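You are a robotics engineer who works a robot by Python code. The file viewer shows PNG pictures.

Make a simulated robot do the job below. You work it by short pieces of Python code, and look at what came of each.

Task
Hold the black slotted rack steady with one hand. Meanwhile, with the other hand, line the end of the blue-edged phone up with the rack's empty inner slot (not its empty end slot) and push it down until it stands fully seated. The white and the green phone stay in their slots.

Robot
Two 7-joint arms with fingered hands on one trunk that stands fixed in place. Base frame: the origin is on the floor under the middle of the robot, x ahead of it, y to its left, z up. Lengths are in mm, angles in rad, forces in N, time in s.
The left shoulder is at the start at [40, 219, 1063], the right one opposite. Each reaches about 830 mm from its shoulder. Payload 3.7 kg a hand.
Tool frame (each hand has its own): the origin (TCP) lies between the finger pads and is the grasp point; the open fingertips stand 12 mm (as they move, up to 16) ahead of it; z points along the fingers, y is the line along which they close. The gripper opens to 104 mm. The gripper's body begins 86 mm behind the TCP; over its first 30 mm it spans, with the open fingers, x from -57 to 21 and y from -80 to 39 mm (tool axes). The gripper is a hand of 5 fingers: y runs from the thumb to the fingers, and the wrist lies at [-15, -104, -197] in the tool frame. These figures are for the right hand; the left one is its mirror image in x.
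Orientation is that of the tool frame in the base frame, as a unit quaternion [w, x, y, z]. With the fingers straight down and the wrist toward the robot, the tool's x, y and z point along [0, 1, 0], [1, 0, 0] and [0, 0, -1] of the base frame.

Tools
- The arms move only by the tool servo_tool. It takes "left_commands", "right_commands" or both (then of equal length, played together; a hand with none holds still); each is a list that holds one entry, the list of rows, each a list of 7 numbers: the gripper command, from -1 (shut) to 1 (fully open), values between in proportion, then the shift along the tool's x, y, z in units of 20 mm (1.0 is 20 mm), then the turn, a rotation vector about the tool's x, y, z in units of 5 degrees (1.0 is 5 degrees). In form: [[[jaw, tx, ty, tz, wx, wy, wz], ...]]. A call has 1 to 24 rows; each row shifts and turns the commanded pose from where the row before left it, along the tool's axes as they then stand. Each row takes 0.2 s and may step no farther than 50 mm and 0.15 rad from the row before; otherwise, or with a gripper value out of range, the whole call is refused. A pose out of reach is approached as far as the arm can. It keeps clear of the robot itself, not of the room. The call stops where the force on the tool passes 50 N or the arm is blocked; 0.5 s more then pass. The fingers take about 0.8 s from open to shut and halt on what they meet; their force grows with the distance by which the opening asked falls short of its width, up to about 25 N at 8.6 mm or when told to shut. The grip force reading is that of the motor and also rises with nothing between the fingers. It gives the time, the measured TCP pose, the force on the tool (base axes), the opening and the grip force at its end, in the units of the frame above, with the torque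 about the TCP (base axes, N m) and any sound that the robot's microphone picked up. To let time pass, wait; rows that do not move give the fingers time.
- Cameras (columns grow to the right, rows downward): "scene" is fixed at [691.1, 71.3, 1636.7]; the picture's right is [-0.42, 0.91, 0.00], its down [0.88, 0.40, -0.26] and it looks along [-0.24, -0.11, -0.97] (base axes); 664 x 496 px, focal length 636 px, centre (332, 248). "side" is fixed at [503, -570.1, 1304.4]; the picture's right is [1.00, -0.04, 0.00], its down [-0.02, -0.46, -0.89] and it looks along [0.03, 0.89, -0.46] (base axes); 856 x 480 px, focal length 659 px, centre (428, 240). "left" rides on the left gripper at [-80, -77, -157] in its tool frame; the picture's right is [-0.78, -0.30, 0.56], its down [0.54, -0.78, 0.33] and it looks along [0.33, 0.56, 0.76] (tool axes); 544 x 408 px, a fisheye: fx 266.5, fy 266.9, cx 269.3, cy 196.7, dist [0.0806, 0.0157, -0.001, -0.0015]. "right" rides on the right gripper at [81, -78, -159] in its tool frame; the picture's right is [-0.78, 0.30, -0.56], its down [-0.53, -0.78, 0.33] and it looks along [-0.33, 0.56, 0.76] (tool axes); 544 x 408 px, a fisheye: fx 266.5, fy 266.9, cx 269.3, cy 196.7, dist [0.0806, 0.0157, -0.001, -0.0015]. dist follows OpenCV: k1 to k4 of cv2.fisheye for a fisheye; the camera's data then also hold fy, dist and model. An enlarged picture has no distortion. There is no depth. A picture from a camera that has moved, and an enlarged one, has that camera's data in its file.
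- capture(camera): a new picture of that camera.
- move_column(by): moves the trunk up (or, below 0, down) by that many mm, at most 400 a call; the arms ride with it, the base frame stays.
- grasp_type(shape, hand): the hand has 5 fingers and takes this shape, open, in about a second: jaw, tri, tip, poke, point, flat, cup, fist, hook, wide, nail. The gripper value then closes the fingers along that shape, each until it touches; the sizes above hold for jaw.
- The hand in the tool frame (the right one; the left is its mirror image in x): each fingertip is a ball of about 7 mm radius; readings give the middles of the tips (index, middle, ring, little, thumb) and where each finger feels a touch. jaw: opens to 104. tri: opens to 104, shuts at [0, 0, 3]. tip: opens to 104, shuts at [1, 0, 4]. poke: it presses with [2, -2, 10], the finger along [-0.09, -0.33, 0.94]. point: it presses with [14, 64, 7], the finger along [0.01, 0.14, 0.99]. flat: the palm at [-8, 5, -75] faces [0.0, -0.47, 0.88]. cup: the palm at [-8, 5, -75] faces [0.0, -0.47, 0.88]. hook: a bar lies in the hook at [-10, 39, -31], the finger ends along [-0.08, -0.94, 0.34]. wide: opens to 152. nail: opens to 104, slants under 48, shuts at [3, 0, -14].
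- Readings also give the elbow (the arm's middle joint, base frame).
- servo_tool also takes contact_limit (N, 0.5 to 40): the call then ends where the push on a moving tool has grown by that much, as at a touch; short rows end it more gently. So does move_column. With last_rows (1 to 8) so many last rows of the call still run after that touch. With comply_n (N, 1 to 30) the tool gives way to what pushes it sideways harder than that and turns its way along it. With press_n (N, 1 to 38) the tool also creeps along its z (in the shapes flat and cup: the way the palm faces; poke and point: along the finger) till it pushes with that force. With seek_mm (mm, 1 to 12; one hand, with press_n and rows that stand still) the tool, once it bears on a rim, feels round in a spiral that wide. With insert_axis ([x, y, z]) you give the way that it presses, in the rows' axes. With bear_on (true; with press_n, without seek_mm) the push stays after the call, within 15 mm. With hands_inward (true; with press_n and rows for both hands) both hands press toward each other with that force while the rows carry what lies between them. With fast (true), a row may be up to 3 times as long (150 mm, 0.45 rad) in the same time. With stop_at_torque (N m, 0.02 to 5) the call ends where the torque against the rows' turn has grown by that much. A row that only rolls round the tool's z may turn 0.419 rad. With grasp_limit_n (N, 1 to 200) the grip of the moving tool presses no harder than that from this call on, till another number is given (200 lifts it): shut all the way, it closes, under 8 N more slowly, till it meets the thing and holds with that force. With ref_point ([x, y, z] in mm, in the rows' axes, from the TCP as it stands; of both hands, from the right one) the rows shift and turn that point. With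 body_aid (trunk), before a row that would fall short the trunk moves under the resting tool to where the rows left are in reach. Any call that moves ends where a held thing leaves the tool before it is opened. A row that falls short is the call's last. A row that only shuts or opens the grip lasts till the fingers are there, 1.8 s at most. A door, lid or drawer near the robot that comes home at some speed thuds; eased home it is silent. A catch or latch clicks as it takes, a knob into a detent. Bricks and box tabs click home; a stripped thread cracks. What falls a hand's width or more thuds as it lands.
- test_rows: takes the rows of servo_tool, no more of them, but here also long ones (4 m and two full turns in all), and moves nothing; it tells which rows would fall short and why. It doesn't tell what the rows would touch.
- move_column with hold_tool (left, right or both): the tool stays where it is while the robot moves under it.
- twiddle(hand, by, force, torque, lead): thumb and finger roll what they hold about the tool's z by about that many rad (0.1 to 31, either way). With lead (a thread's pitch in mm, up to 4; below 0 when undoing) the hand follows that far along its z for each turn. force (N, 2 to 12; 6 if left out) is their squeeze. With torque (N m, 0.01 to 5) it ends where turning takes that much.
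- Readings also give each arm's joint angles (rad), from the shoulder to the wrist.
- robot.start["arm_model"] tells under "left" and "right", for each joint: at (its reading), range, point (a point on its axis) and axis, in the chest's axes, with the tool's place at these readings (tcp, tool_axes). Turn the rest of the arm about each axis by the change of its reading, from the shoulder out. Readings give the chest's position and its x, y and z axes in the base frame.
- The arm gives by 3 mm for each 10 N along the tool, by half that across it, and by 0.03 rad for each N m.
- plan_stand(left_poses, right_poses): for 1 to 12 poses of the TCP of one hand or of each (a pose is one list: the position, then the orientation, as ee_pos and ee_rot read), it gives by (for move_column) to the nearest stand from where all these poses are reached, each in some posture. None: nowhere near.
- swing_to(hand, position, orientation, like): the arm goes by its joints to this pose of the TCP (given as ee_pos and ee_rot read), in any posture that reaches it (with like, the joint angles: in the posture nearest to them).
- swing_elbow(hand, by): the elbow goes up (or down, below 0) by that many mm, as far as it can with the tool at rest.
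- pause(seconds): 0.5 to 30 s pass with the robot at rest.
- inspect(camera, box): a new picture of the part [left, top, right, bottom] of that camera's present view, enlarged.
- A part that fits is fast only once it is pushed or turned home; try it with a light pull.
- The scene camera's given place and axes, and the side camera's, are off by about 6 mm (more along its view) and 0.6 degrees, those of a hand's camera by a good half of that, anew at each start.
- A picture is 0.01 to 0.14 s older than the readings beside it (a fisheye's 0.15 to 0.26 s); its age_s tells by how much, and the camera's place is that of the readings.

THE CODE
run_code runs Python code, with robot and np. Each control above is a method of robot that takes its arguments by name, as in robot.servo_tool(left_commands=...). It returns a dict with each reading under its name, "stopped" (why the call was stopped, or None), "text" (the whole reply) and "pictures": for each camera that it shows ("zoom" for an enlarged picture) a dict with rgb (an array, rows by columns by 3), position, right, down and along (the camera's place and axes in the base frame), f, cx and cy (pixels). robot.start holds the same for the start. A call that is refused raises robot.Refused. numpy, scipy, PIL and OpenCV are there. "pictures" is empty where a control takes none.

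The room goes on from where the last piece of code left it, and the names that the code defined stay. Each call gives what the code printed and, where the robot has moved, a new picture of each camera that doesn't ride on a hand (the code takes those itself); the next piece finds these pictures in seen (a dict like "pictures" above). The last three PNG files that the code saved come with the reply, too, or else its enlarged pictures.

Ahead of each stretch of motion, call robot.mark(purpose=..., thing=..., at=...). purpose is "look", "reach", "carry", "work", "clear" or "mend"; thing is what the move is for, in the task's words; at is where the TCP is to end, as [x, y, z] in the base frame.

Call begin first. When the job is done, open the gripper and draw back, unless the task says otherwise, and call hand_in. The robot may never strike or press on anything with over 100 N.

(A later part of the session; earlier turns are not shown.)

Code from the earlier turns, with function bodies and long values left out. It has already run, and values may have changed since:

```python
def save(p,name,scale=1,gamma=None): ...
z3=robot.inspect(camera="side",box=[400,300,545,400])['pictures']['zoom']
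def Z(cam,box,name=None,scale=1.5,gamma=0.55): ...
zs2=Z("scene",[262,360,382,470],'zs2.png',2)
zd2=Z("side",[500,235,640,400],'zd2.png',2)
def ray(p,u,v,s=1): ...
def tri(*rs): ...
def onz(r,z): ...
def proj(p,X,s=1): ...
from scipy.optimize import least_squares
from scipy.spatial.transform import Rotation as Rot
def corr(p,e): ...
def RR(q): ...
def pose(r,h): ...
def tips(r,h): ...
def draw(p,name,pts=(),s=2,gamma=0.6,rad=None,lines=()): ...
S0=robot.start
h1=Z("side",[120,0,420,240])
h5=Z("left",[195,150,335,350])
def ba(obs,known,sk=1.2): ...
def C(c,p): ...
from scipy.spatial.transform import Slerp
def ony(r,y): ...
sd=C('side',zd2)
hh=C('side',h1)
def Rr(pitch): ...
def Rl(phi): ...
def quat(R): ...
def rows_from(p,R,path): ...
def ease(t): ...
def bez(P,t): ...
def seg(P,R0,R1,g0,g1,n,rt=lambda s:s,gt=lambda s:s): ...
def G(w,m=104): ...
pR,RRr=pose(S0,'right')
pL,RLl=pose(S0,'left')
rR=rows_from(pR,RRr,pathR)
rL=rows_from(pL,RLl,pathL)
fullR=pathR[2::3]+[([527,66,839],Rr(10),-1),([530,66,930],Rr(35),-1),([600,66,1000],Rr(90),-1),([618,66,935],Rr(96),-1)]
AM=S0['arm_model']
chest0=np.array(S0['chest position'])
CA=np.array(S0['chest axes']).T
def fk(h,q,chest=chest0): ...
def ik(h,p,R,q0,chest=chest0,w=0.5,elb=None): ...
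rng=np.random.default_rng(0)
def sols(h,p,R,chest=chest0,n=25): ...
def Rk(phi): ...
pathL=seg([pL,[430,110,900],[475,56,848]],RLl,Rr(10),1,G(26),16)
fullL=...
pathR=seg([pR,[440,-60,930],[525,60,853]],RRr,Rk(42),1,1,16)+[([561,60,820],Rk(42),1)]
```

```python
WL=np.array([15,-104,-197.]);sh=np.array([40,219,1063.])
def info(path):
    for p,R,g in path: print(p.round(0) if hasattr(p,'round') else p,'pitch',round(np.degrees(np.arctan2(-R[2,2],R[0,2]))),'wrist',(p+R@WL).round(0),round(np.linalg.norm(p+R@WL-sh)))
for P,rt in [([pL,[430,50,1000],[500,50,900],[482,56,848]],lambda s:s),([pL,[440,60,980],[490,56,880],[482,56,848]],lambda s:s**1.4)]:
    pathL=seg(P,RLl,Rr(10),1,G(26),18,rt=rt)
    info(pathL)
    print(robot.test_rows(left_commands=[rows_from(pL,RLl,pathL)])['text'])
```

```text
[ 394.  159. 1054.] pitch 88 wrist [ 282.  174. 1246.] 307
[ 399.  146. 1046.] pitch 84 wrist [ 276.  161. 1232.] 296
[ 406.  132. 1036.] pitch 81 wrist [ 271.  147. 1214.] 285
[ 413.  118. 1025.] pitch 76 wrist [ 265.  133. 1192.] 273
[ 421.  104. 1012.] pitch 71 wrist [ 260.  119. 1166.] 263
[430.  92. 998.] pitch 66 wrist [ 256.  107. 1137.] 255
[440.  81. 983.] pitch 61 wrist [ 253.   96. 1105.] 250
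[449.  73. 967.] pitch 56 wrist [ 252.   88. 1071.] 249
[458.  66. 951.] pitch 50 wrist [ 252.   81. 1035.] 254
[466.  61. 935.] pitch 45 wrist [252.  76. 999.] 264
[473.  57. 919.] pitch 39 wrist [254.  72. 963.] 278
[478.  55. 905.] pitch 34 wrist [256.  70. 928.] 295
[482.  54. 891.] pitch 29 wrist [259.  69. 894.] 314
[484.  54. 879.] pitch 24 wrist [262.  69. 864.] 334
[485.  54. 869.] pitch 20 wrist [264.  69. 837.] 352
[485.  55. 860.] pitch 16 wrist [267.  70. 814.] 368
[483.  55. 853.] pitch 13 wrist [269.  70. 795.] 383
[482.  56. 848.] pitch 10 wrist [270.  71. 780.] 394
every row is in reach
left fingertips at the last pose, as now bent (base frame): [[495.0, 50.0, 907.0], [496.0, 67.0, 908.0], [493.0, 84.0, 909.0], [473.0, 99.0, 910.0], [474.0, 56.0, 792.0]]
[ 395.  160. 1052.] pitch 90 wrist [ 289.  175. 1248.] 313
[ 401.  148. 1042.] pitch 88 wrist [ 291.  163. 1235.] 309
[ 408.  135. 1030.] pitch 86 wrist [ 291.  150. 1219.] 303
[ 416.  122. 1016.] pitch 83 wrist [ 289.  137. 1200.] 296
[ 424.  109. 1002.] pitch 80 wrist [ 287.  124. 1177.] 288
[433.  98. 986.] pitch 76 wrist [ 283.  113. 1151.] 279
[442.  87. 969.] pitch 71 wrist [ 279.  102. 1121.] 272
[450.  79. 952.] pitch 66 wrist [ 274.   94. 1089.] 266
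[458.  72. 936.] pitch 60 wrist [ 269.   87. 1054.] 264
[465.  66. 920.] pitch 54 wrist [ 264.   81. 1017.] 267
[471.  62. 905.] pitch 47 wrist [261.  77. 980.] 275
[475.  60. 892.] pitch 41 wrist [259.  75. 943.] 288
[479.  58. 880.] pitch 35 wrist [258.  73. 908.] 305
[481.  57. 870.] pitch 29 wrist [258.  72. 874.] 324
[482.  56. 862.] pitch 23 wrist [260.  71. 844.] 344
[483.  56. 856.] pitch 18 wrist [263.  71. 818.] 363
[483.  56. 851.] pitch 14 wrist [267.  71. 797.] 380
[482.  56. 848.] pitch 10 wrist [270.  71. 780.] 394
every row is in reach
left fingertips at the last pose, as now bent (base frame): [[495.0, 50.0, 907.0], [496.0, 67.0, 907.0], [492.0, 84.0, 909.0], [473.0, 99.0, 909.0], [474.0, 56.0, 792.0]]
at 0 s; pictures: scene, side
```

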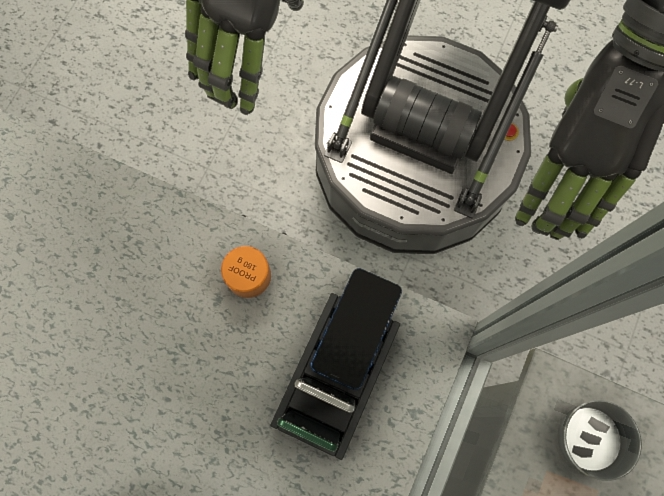

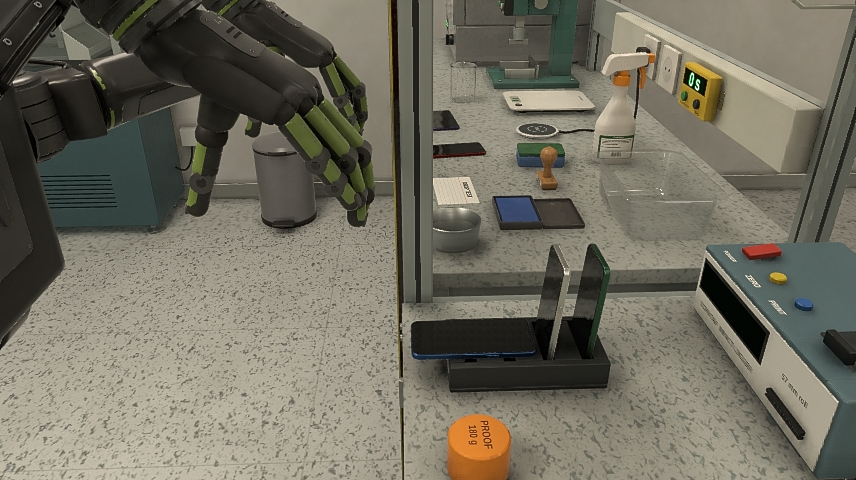

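```python
pathL=seg([pL,[420,40,1000],[500,55,900],[482,59,847]],RLl,Rr(10),1,G(26),18,rt=lambda s:s**1.15)
fullL=pathL[1::2]+[([524,59,839],Rr(10),-1),([524,59,880],Rr(20),-1),([535,59,930],Rr(40),-1),([565,59,975],Rr(65),-1),([605,59,995],Rr(90),-1),([618,59,935],Rr(94),-1)]
t1=robot.test_rows(left_commands=[rows_from(pL,RLl,fullL)])['text'];print(t1)
rL=rows_from(pL,RLl,pathL)
t2=robot.test_rows(left_commands=[rL])['text'];print(t2)
if t1.startswith('every') and t2.startswith('every'):
    robot.mark(purpose="reach",thing="blue-edged phone",at=[482,59,847])
    r=robot.servo_tool(left_commands=[rL],contact_limit=None) if False else robot.servo_tool(left_commands=[rL])
    print(r['text'])
```

```text
every row is in reach
left fingertips at the last pose, as now bent (base frame): [[676.0, 53.0, 931.0], [677.0, 70.0, 930.0], [678.0, 87.0, 934.0], [676.0, 102.0, 953.0], [559.0, 59.0, 940.0]]
every row is in reach
left fingertips at the last pose, as now bent (base frame): [[495.0, 53.0, 906.0], [496.0, 70.0, 907.0], [492.0, 87.0, 908.0], [473.0, 102.0, 909.0], [474.0, 59.0, 791.0]]
time_s: 4.7
left_ee_pos: [482.4, 59.1, 848.8]
left_ee_rot: [0.454, 0.542, 0.541, 0.455]
left_ft_force: [0.1, 0.3, 1.5]
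left_ft_torque: [-0.03, -0.01, 0.03]
left_grip_width: 24.6
left_finger_force: 0.0
left_shape: jaw
left_fingertips: [[-5.9, 19.8, 4.1], [11.7, 20.4, 4.1], [27.3, 19.5, -0.4], [42.7, 22.7, -11.6], [0.1, -20.1, 2.6]]
left_joint angles: [1.093, 0.421, -2.065, 1.89, -1.077, -1.911, 1.901]
left_elbow: [298.3, 332.6, 919.0]
right_ee_pos: [410.6, -116.7, 1096.3]
right_ee_rot: [-0.001, 0.707, 0.707, -0.001]
right_ft_force: [-0.3, 0.5, -0.1]
right_ft_torque: [0.04, 0.01, -0.01]
right_grip_width: 103.7
right_finger_force: 0.0
right_shape: jaw
right_fingertips: [[6.6, 57.7, 2.1], [-11.9, 59.5, 4.6], [-27.7, 58.9, 0.4], [-43.6, 56.8, -19.3], [0.2, -58.6, 1.6]]
right_joint angles: [2.021, 0.668, -1.244, 2.005, -1.627, 1.82, -1.836]
right_elbow: [272.5, -398.9, 1181.1]
left joints allow a turn about the tool's z of: [3.491, -2.269]
trunk travel left (down, up): [-300.0, 171.0]
chest position: [2.4, -0.2, 1061.1]
chest axes: [[1.0, 0.0, -0.0015], [0.0, 1.0, 0.0003], [0.0015, -0.0003, 1.0]]
at 5 s; pictures: scene, side
```

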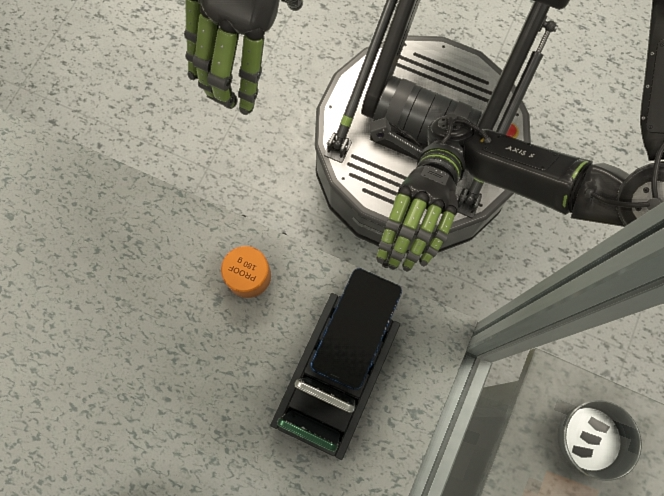

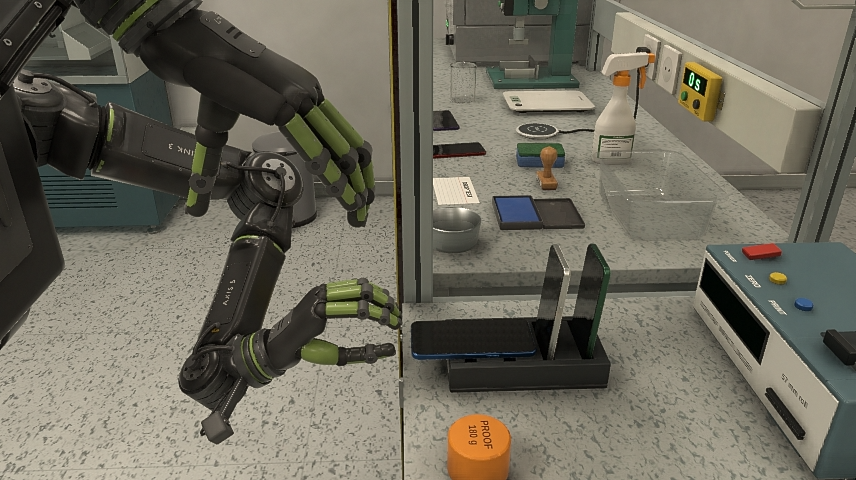

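```python
S1=r;T1=tips(S1,'left');print(T1)
def box(x0,x1,y0,y1,z0,z1):
    a=[[x0,y0,z1],[x1,y0,z1],[x1,y1,z1],[x0,y1,z1],[x0,y0,z1]];b=[[p[0],p[1],z0] for p in a]
    return [a,b]+[[a[i],b[i]] for i in range(4)]
LN=box(508,650,27,94.3,835.5,843.8)+[[[498,-20,801],[498,196,801]]]
a1=Z("side",[295,270,465,385]);a2=Z("scene",[360,190,470,300]);lc=robot.capture(camera="left")['pictures']['left']
draw(C('side',a1),'a1.png',T1,2,rad=7,lines=LN);draw(C('scene',a2),'a2.png',T1,2,rad=7,lines=LN);draw(lc,'a3.png',T1,2,rad=7,lines=LN)
```

```text
[[489.87   53.161 867.578]
 [489.977  70.76  868.203]
 [485.392  86.361 868.128]
 [474.919 101.753 873.252]
 [481.476  59.241 828.554]]
at 5 s; pictures: a1.png, a2.png, a3.png
```

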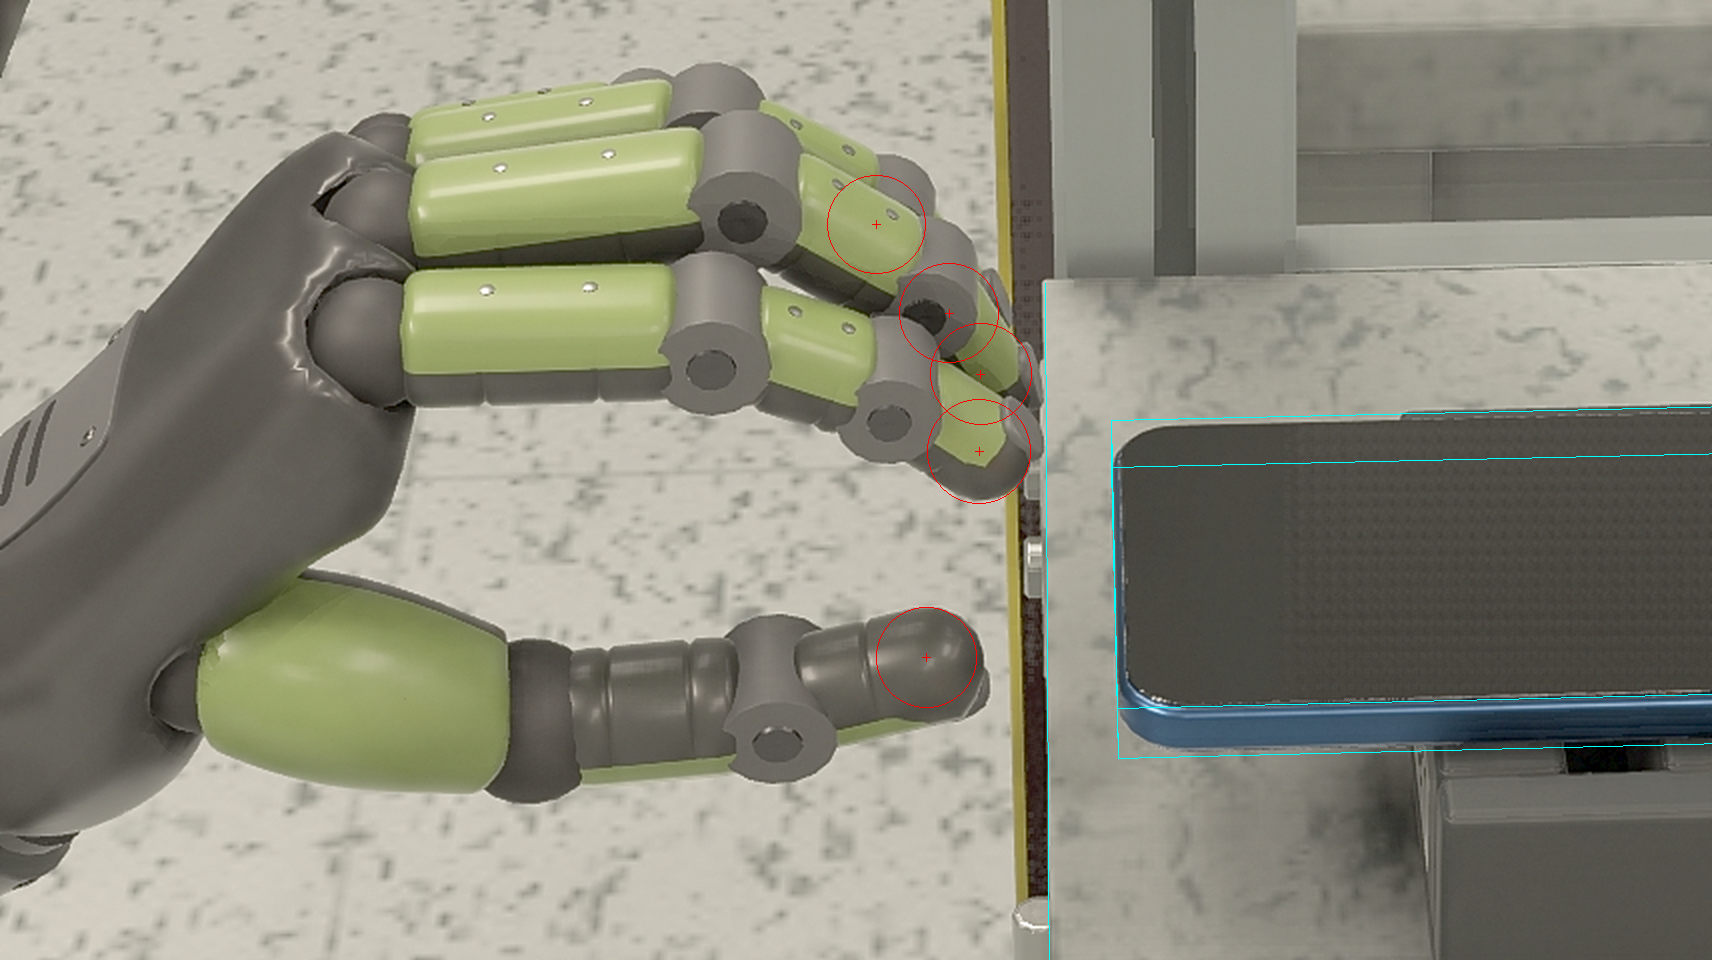

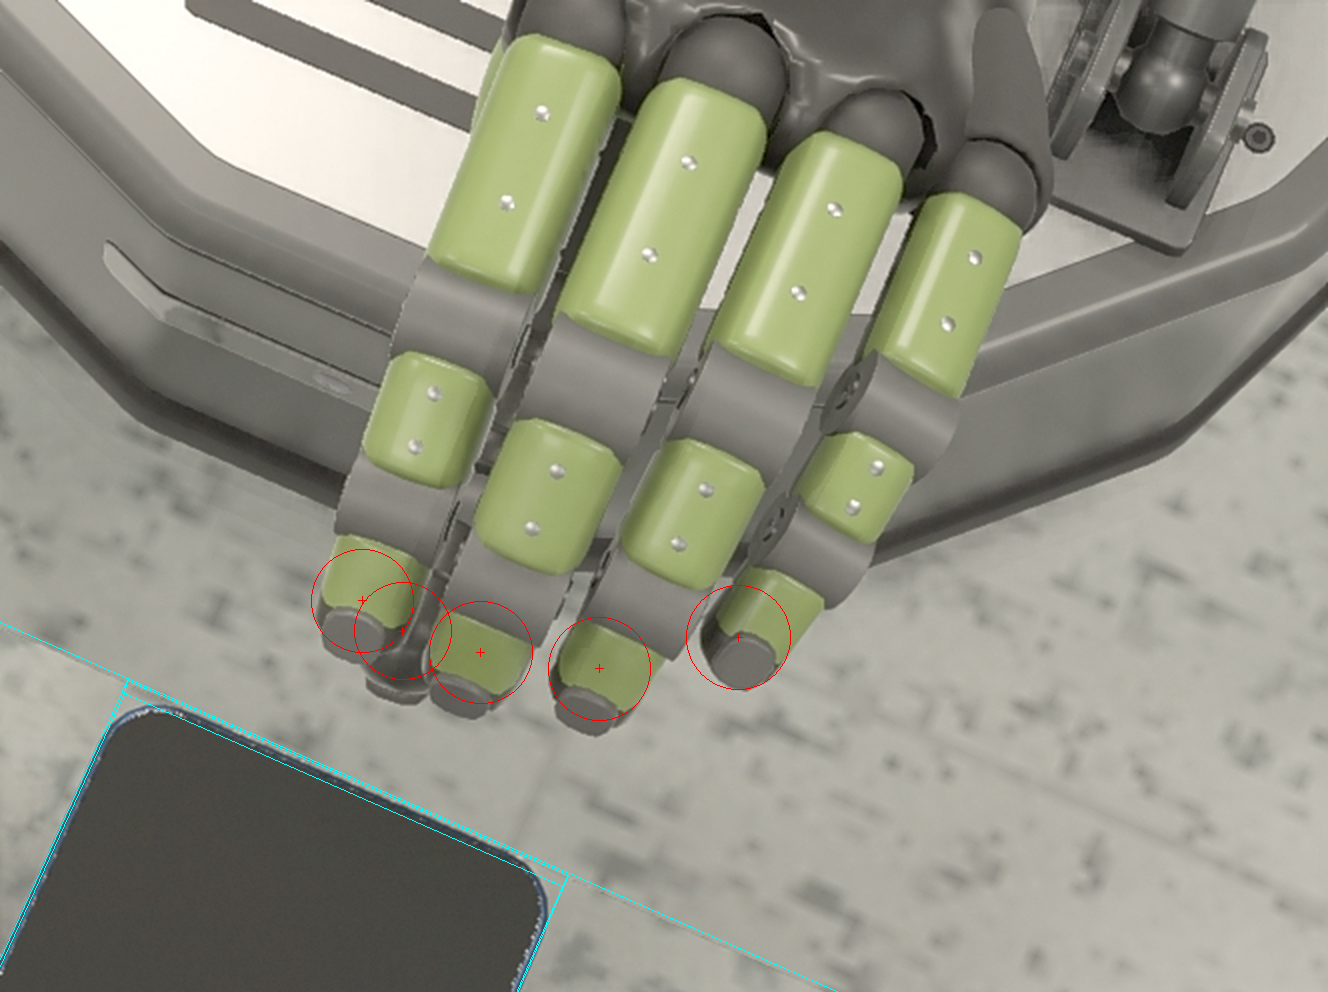

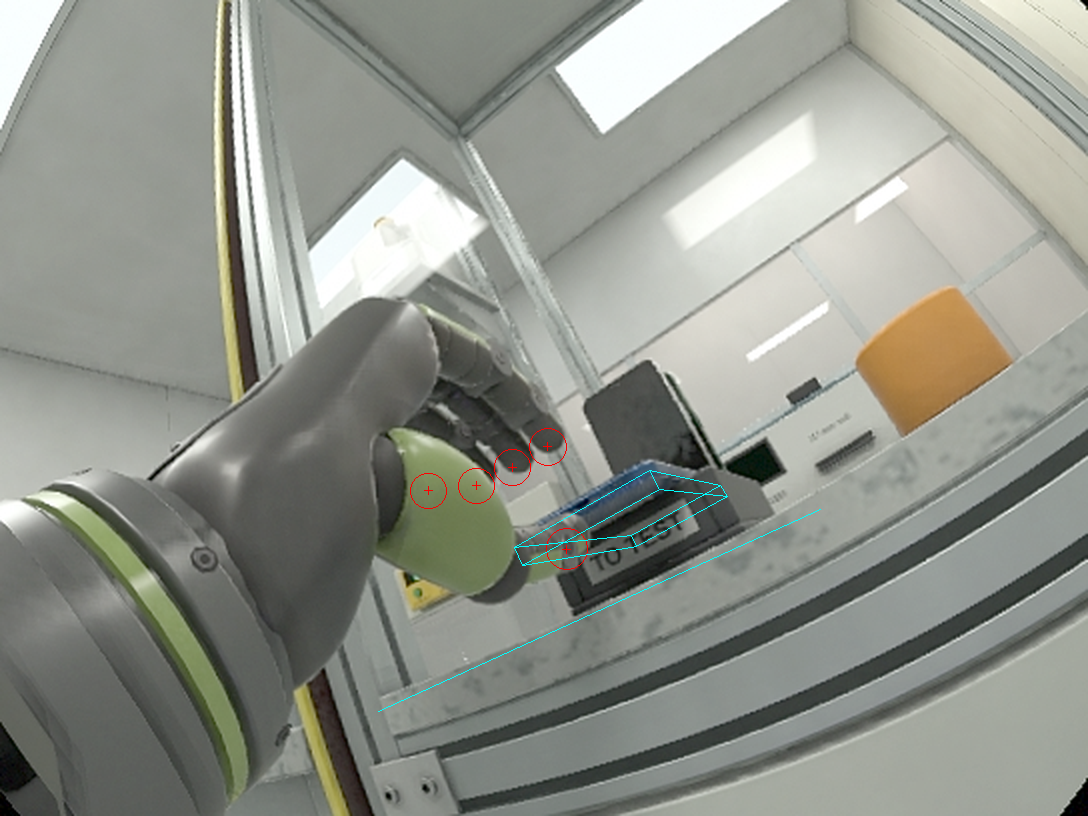

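```python
def short(r):
    for k in r:
        if k in('text','pictures','trunk travel left (down, up)','chest axes') : continue
        print(k,':',r[k])
p,R=pose(r,'left')
path=seg([p,[492,59.3,839.5],[502,59.5,839.7],[523,59.5,839.7]],R,Rr(6),G(26),G(18),7,gt=lambda s:s*1.6)
for q,Rq,g in path:
    w=(g+1)*52-1.4
    print(q.round(1),round(w,1),'thumb',(q+Rq@[0,-w/2-7.7,2.6]).round(1),'index',(q+Rq@[-6,w/2+7.5,4]).round(1))
rows=rows_from(p,R,path)
t=robot.test_rows(left_commands=[rows])['text'];print(t)
if t.startswith('every'):
    robot.mark(purpose="reach",thing="blue-edged phone",at=[523,59.5,839.7])
    r=robot.servo_tool(left_commands=[rows],contact_limit=6);print(r['text'])
    T2=tips(r,'left');print(T2)
    a1=Z("side",[345,285,515,400]);draw(C('side',a1),'a1.png',T2,2,rad=7,lines=LN)
    a3=Z("left",[220,190,400,320],'a3.png',2)
```

```text
[485.3  59.2 846.3] 23.3 thumb [484.6  59.2 826.8] index [492.4  53.1 864.5]
[489.6  59.2 843.6] 21.5 thumb [489.3  59.3 824.9] index [496.4  53.2 861. ]
[495.2  59.3 841.5] 19.3 thumb [495.2  59.4 823.9] index [501.6  53.3 857.9]
[501.9  59.4 840.3] 17.1 thumb [502.4  59.4 823.8] index [508.   53.4 855.6]
[509.5  59.5 839.8] 16.6 thumb [510.2  59.5 823.6] index [515.4  53.5 855. ]
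[517.1  59.5 839.7] 16.6 thumb [517.9  59.5 823.5] index [522.8  53.5 855. ]
[523.   59.5 839.7] 16.6 thumb [523.9  59.5 823.5] index [528.6  53.5 855. ]
every row is in reach
left fingertips at the last pose, as now bent (base frame): [[529.0, 54.0, 860.0], [529.0, 71.0, 860.0], [525.0, 87.0, 860.0], [513.0, 103.0, 864.0], [524.0, 60.0, 819.0]]
time_s: 6.9
left_ee_pos: [523.1, 59.1, 839.6]
left_ee_rot: [0.471, 0.526, 0.526, 0.474]
left_ft_force: [-0.4, -0.6, -0.3]
left_ft_torque: [-0.01, 0.02, 0.0]
left_grip_width: 16.6
left_finger_force: 0.0
left_shape: jaw
left_fingertips: [[-6.2, 15.9, 4.8], [11.6, 16.9, 4.9], [27.0, 16.2, 0.7], [42.2, 17.5, -11.6], [-0.1, -17.1, 3.7]]
left_joint angles: [0.958, 0.435, -1.869, 1.691, -1.206, -1.721, 1.967]
left_elbow: [278.5, 333.5, 890.1]
right_ee_pos: [410.7, -116.7, 1096.2]
right_ee_rot: [-0.001, 0.707, 0.707, -0.001]
right_ft_force: [0.1, 0.3, -0.5]
right_ft_torque: [0.01, -0.02, -0.01]
right_grip_width: 103.7
right_finger_force: 0.1
right_shape: jaw
right_fingertips: [[6.6, 57.7, 2.1], [-11.9, 59.5, 4.6], [-27.7, 58.9, 0.4], [-43.6, 56.8, -19.3], [0.2, -58.6, 1.6]]
right_joint angles: [2.019, 0.668, -1.244, 2.009, -1.627, 1.819, -1.834]
right_elbow: [272.5, -398.9, 1181.1]
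left joints allow a turn about the tool's z of: [4.887, -2.094]
trunk travel left (down, up): [-300.0, 171.0]
chest position: [2.0, 0.0, 1062.2]
chest axes: [[1.0, 0.0, -0.0016], [0.0, 1.0, 0.0004], [0.0016, -0.0004, 1.0]]
[[529.589  52.87  854.876]
 [529.745  70.667 855.916]
 [525.451  86.056 855.718]
 [513.317 101.213 858.372]
 [524.952  59.06  822.202]]
at 7 s; pictures: scene, side, a1.png, a3.png
```

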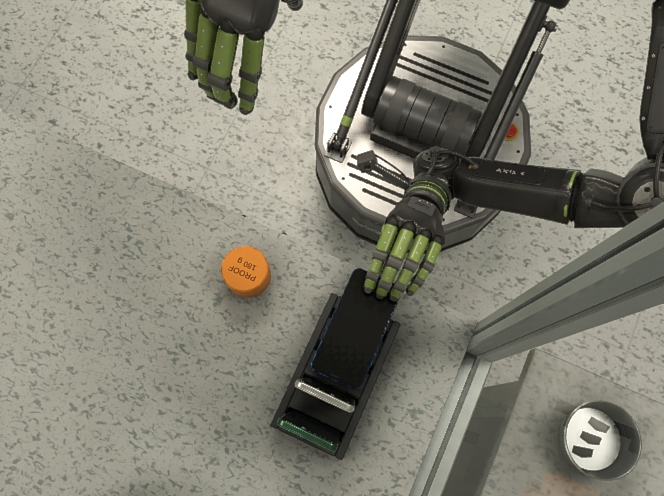

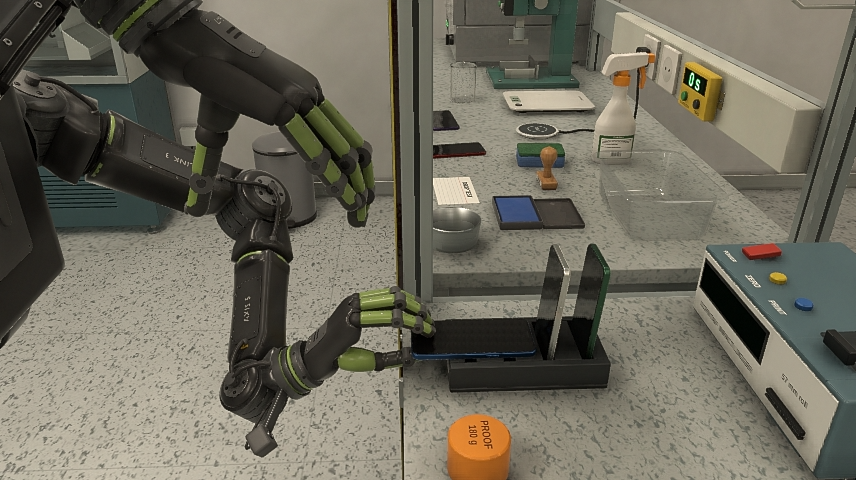

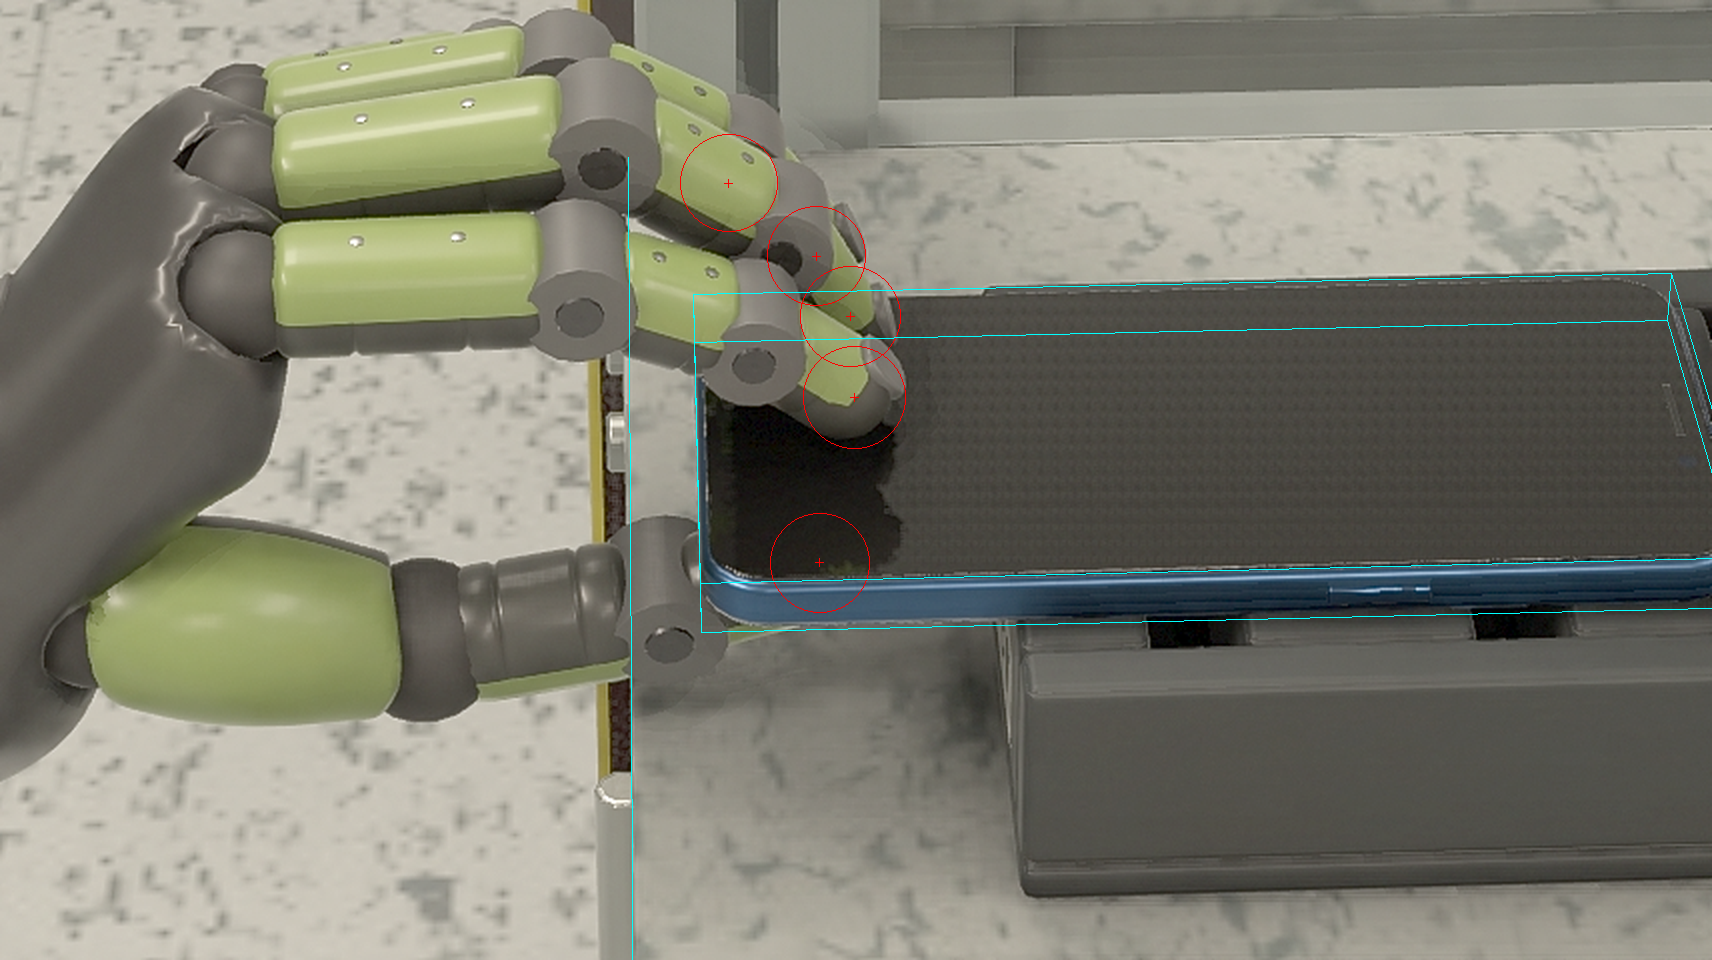

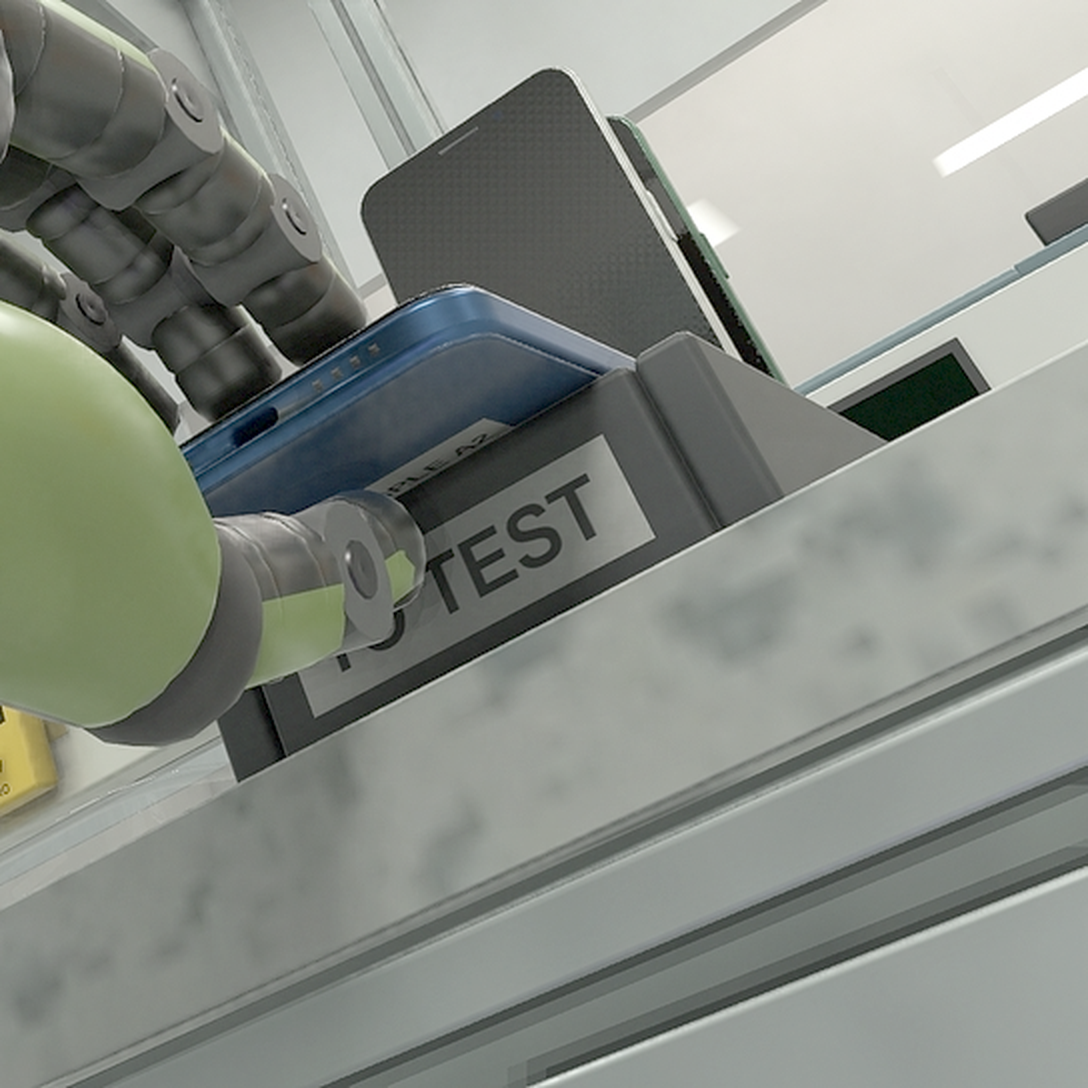

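```python
r=robot.servo_tool(left_commands=[[[-1,0,0,0,0,0,0]]]);print(r['text'])
T2=tips(r,'left');print(T2)
a1=Z("side",[385,285,555,400]);draw(C('side',a1),'a1.png',T2,2,rad=7,lines=LN)
a3=Z("left",[220,190,400,320],'a3.png',2)
```

```text
time_s: 8.3
left_ee_pos: [522.7, 60.2, 841.1]
left_ee_rot: [0.474, 0.524, 0.525, 0.473]
left_ft_force: [0.7, -0.5, 2.0]
left_mean force: [0.22, -0.01, 0.74]
left_ft_torque: [0.13, -0.05, -0.03]
left_grip_width: 4.1
left_finger_force: 24.8
left_shape: jaw
left_fingertips: [[-4.0, 9.9, 3.8], [10.0, 9.5, 4.1], [27.9, 7.8, 1.1], [43.3, 5.6, -12.0], [-1.0, -8.3, 1.6]]
left_touch: [[-5.4, 4.7, 4.0], [10.3, 5.3, 4.4], [27.4, 4.3, 0.6], -, [0.3, -2.9, 1.3]]
left_joint angles: [0.958, 0.435, -1.869, 1.691, -1.21, -1.724, 1.97]
left_elbow: [278.5, 333.5, 890.1]
right_ee_pos: [410.7, -116.7, 1096.2]
right_ee_rot: [-0.001, 0.707, 0.707, -0.001]
right_ft_force: [-0.2, -0.1, -0.7]
right_mean force: [0.14, -0.14, -0.3]
right_ft_torque: [0.02, 0.0, 0.0]
right_grip_width: 103.7
right_finger_force: 0.0
right_shape: jaw
right_fingertips: [[6.6, 57.7, 2.1], [-11.9, 59.5, 4.6], [-27.7, 58.9, 0.4], [-43.6, 56.8, -19.3], [0.2, -58.6, 1.6]]
right_joint angles: [2.019, 0.668, -1.244, 2.007, -1.627, 1.819, -1.834]
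right_elbow: [272.5, -398.9, 1181.1]
left joints allow a turn about the tool's z of: [4.887, -2.094]
trunk travel left (down, up): [-300.0, 171.0]
chest position: [1.9, 0.0, 1062.3]
chest axes: [[1.0, 0.0, -0.0014], [0.0, 1.0, 0.0003], [0.0014, -0.0003, 1.0]]
[[527.49   56.219 850.569]
 [527.746  70.219 850.113]
 [524.587  88.115 848.691]
 [511.329 103.512 847.808]
 [523.446  59.183 832.682]]
at 8 s; pictures: scene, side, a1.png, a3.png
```

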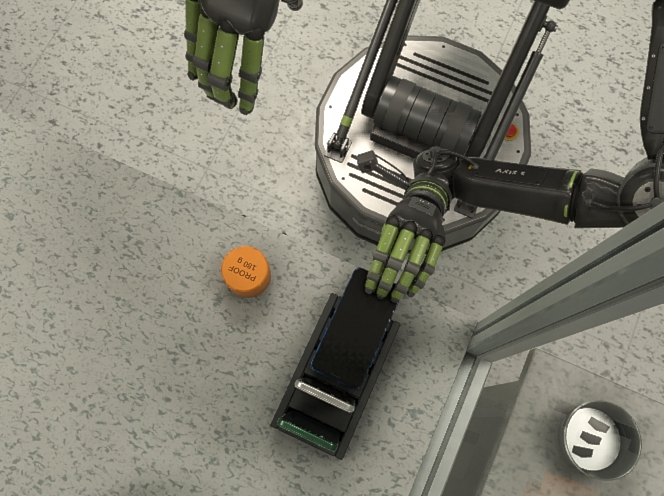

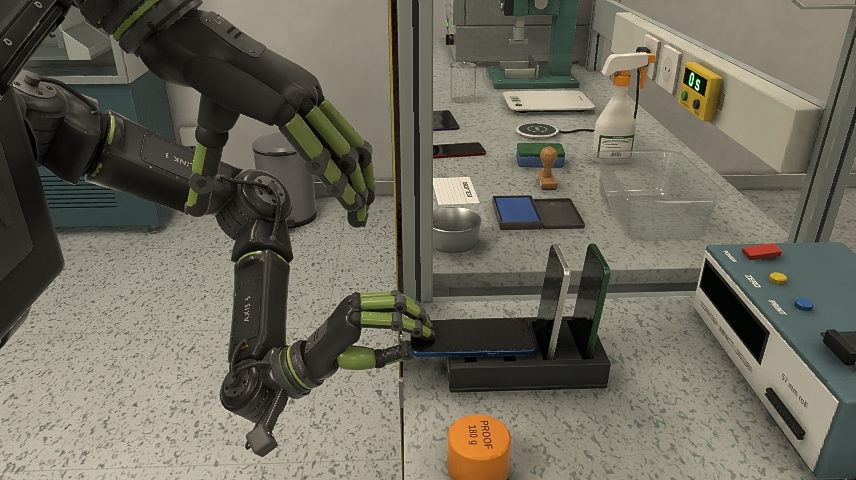

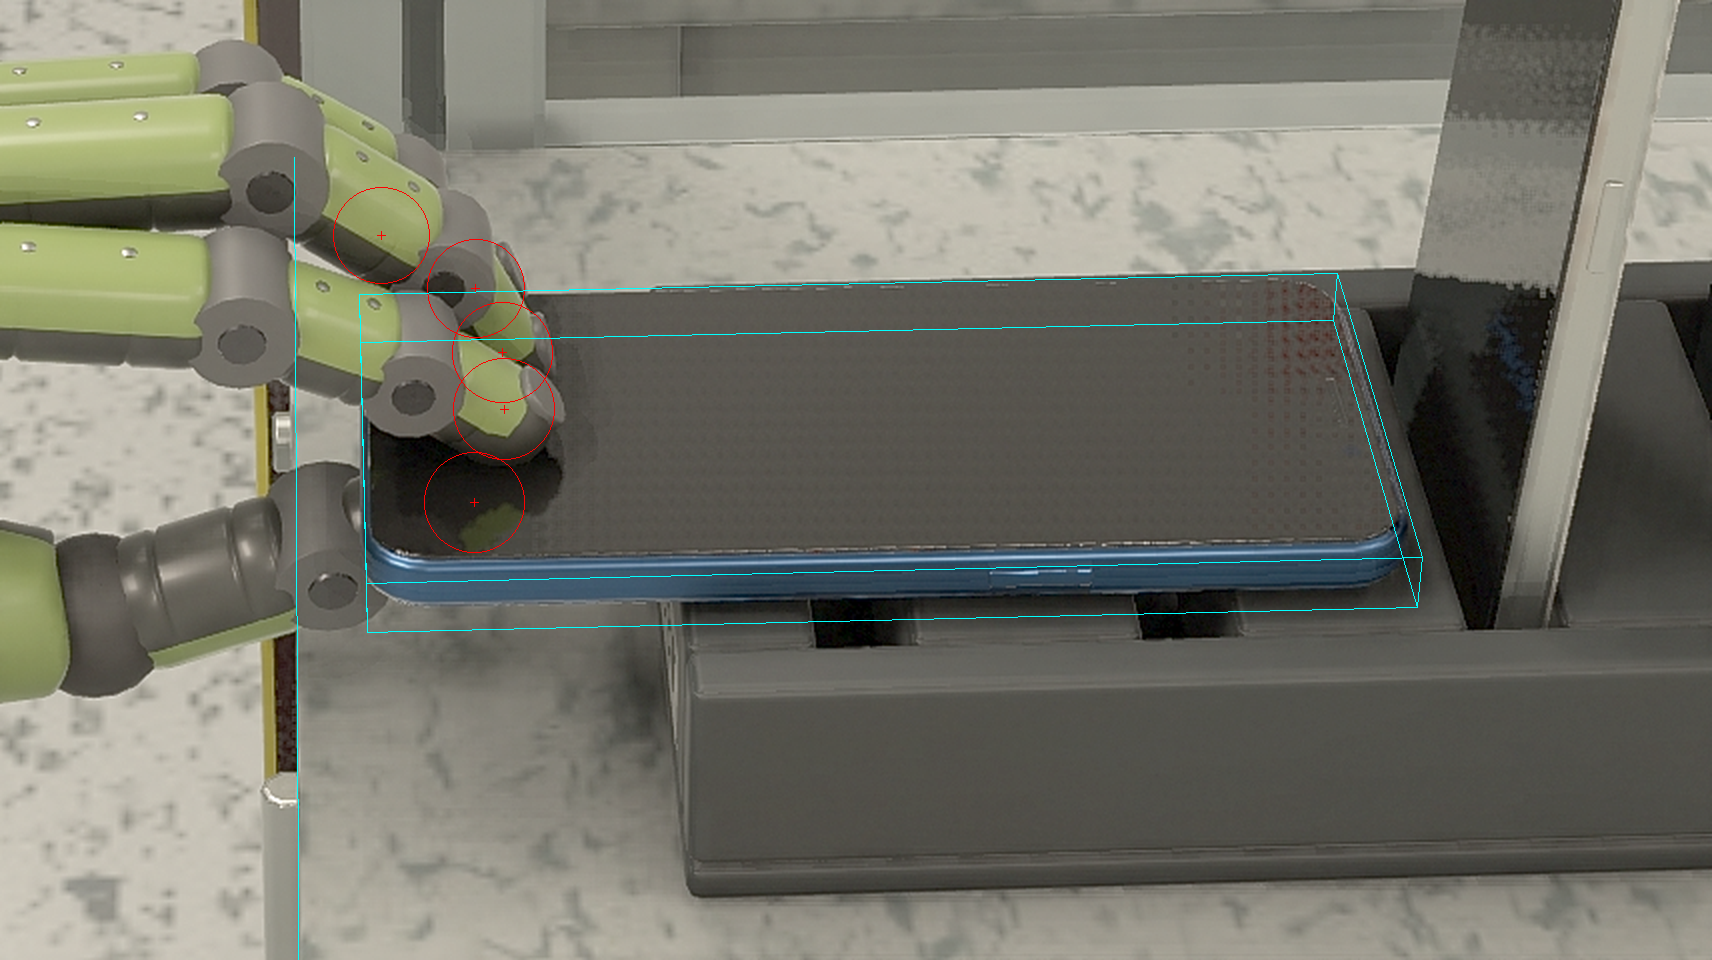

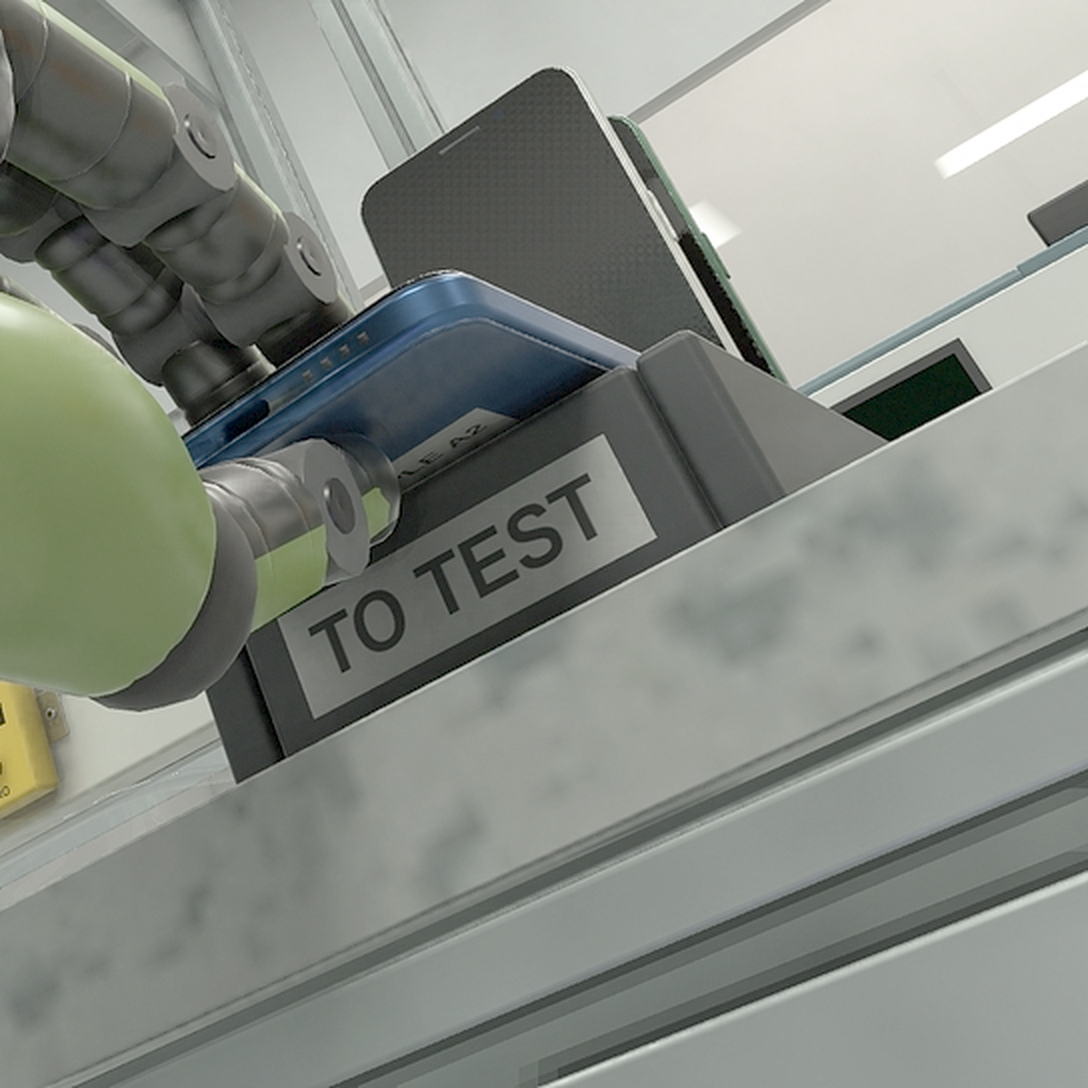

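```python
def vline(*obs_):
    A=[];b=[]
    for o,d in obs_:
        n=np.array([-d[1],d[0]]);n/=np.linalg.norm(n);A.append(n);b.append(n@o[:2])
    return np.linalg.lstsq(np.array(A),np.array(b),rcond=None)[0].round(0)
h5c=C('left',h5);h1c=C('side',h1)
print('yellow/black boundary',vline(ray(h5c,700,462,2),ray(h1c,1348,400,2)))
print('yellow outer',vline(ray(h5c,700,492,2),ray(h1c,1341,400,2)))
print('black inner',vline(ray(h5c,700,428,2),ray(h1c,1365,400,2)))
print('post edge',vline(ray(h5c,815,440,2),ray(h1c,1372,400,2)))
p,R=pose(r,'left');q=np.array(r['left_joint angles'])
n=20;path=[]
for i in range(1,n+1):
    s=ease(i/n)
    pos=bez([p,[518,60,915],[535,60,1005],[606,60,1002]],s)
    u=np.clip((s-0.08)/0.92,0,1);pit=6+(88-6)*(0.6*u**1.5+0.4*u*u*(3-2*u))
    path.append((pos,Rr(pit),-1))
    q,e=ik('left',pos,Rr(pit),q,w=2)
    P=fk('left',q)[2];a,b=P[5][:2],P[3][:2];tt=np.clip((np.array([498,197])-a)@(b-a)/((b-a)@(b-a)),0,1)
    ends=[(pos+127*Rr(pit+k)[:,2])[[0,2]].round(0) for k in(-6,5,20)]
    print(pos.round(0),round(pit),ends,'elbow',P[3].round(0),'post',round(np.linalg.norm(a+tt*(b-a)-[498,197])),'cam',(pos+Rr(pit)@[-80,-77,-157]).round(0))
rows=rows_from(p,R,path);print(np.abs(rows).max(0))
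print(robot.test_rows(left_commands=[rows])['text'])
```

```text
yellow/black boundary [491. 248.]
yellow outer [489. 258.]
black inner [497. 238.]
post edge [499. 222.]
[522.  60. 847.] 6 [array([649., 847.]), array([647., 823.]), array([636., 792.])] elbow [280. 337. 891.] post 197 cam [358. -20. 787.]
[522.  60. 855.] 6 [array([649., 855.]), array([647., 831.]), array([636., 800.])] elbow [281. 340. 895.] post 197 cam [358. -20. 795.]
[522.  60. 865.] 6 [array([649., 864.]), array([647., 840.]), array([636., 809.])] elbow [283. 343. 899.] post 197 cam [357. -20. 806.]
[522.  60. 876.] 8 [array([649., 872.]), array([646., 848.]), array([635., 817.])] elbow [285. 347. 905.] post 197 cam [356. -20. 820.]
[523.  60. 887.] 10 [array([649., 878.]), array([645., 854.]), array([633., 824.])] elbow [287. 352. 913.] post 197 cam [355. -20. 839.]
[524.  60. 900.] 13 [array([650., 883.]), array([644., 860.]), array([630., 830.])] elbow [289. 357. 922.] post 198 cam [353. -20. 861.]
[526.  60. 913.] 18 [array([650., 887.]), array([643., 863.]), array([626., 835.])] elbow [292. 362. 932.] post 198 cam [353. -20. 887.]
[528.  60. 925.] 23 [array([650., 888.]), array([640., 866.]), array([621., 839.])] elbow [296. 366. 945.] post 196 cam [354. -20. 916.]
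[532.  60. 938.] 29 [array([649., 889.]), array([637., 867.]), array([615., 842.])] elbow [301. 368. 959.] post 193 cam [357. -20. 947.]
[536.  60. 950.] 35 [array([647., 888.]), array([633., 868.]), array([608., 846.])] elbow [306. 368. 974.] post 187 cam [363. -20. 979.]
[541.  60. 962.] 42 [array([643., 887.]), array([627., 868.]), array([600., 849.])] elbow [312. 367. 990.] post 178 cam [ 373.  -20. 1010.]
[547.  60. 972.] 49 [array([640., 885.]), array([621., 869.]), array([592., 853.])] elbow [ 317.  364. 1005.] post 168 cam [ 386.  -20. 1040.]
[554.  60. 980.] 56 [array([635., 883.]), array([615., 869.]), array([585., 857.])] elbow [ 322.  359. 1019.] post 155 cam [ 402.  -20. 1068.]
[561.  60. 988.] 63 [array([631., 882.]), array([610., 870.]), array([578., 862.])] elbow [ 327.  352. 1030.] post 140 cam [ 421.  -20. 1091.]
[569.  60. 993.] 69 [array([628., 881.]), array([605., 871.]), array([572., 866.])] elbow [ 332.  343. 1041.] post 125 cam [ 440.  -20. 1111.]
[577.  60. 997.] 74 [array([625., 880.]), array([602., 873.]), array([569., 871.])] elbow [ 336.  334. 1049.] post 110 cam [ 460.  -20. 1127.]
[ 585.   60. 1000.] 79 [array([623., 879.]), array([599., 874.]), array([566., 874.])] elbow [ 340.  324. 1056.] post 97 cam [ 479.  -20. 1139.]
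[ 593.   60. 1001.] 83 [array([623., 878.]), array([599., 875.]), array([566., 877.])] elbow [ 343.  314. 1062.] post 86 cam [ 496.  -20. 1147.]
[ 600.   60. 1002.] 86 [array([623., 877.]), array([599., 875.]), array([566., 880.])] elbow [ 346.  304. 1067.] post 77 cam [ 511.  -20. 1153.]
[ 606.   60. 1002.] 88 [array([624., 876.]), array([599., 875.]), array([567., 881.])] elbow [ 348.  297. 1071.] post 70 cam [ 524.  -20. 1156.]
[1.    0.001 0.657 0.118 1.388 0.001 0.023]
every row is in reach
left fingertips at the last pose, as now bent (base frame): [[616.0, 56.0, 997.0], [615.0, 70.0, 997.0], [614.0, 88.0, 1000.0], [612.0, 103.0, 1013.0], [598.0, 59.0, 999.0]]
at 8 s; pictures: scene, side
```

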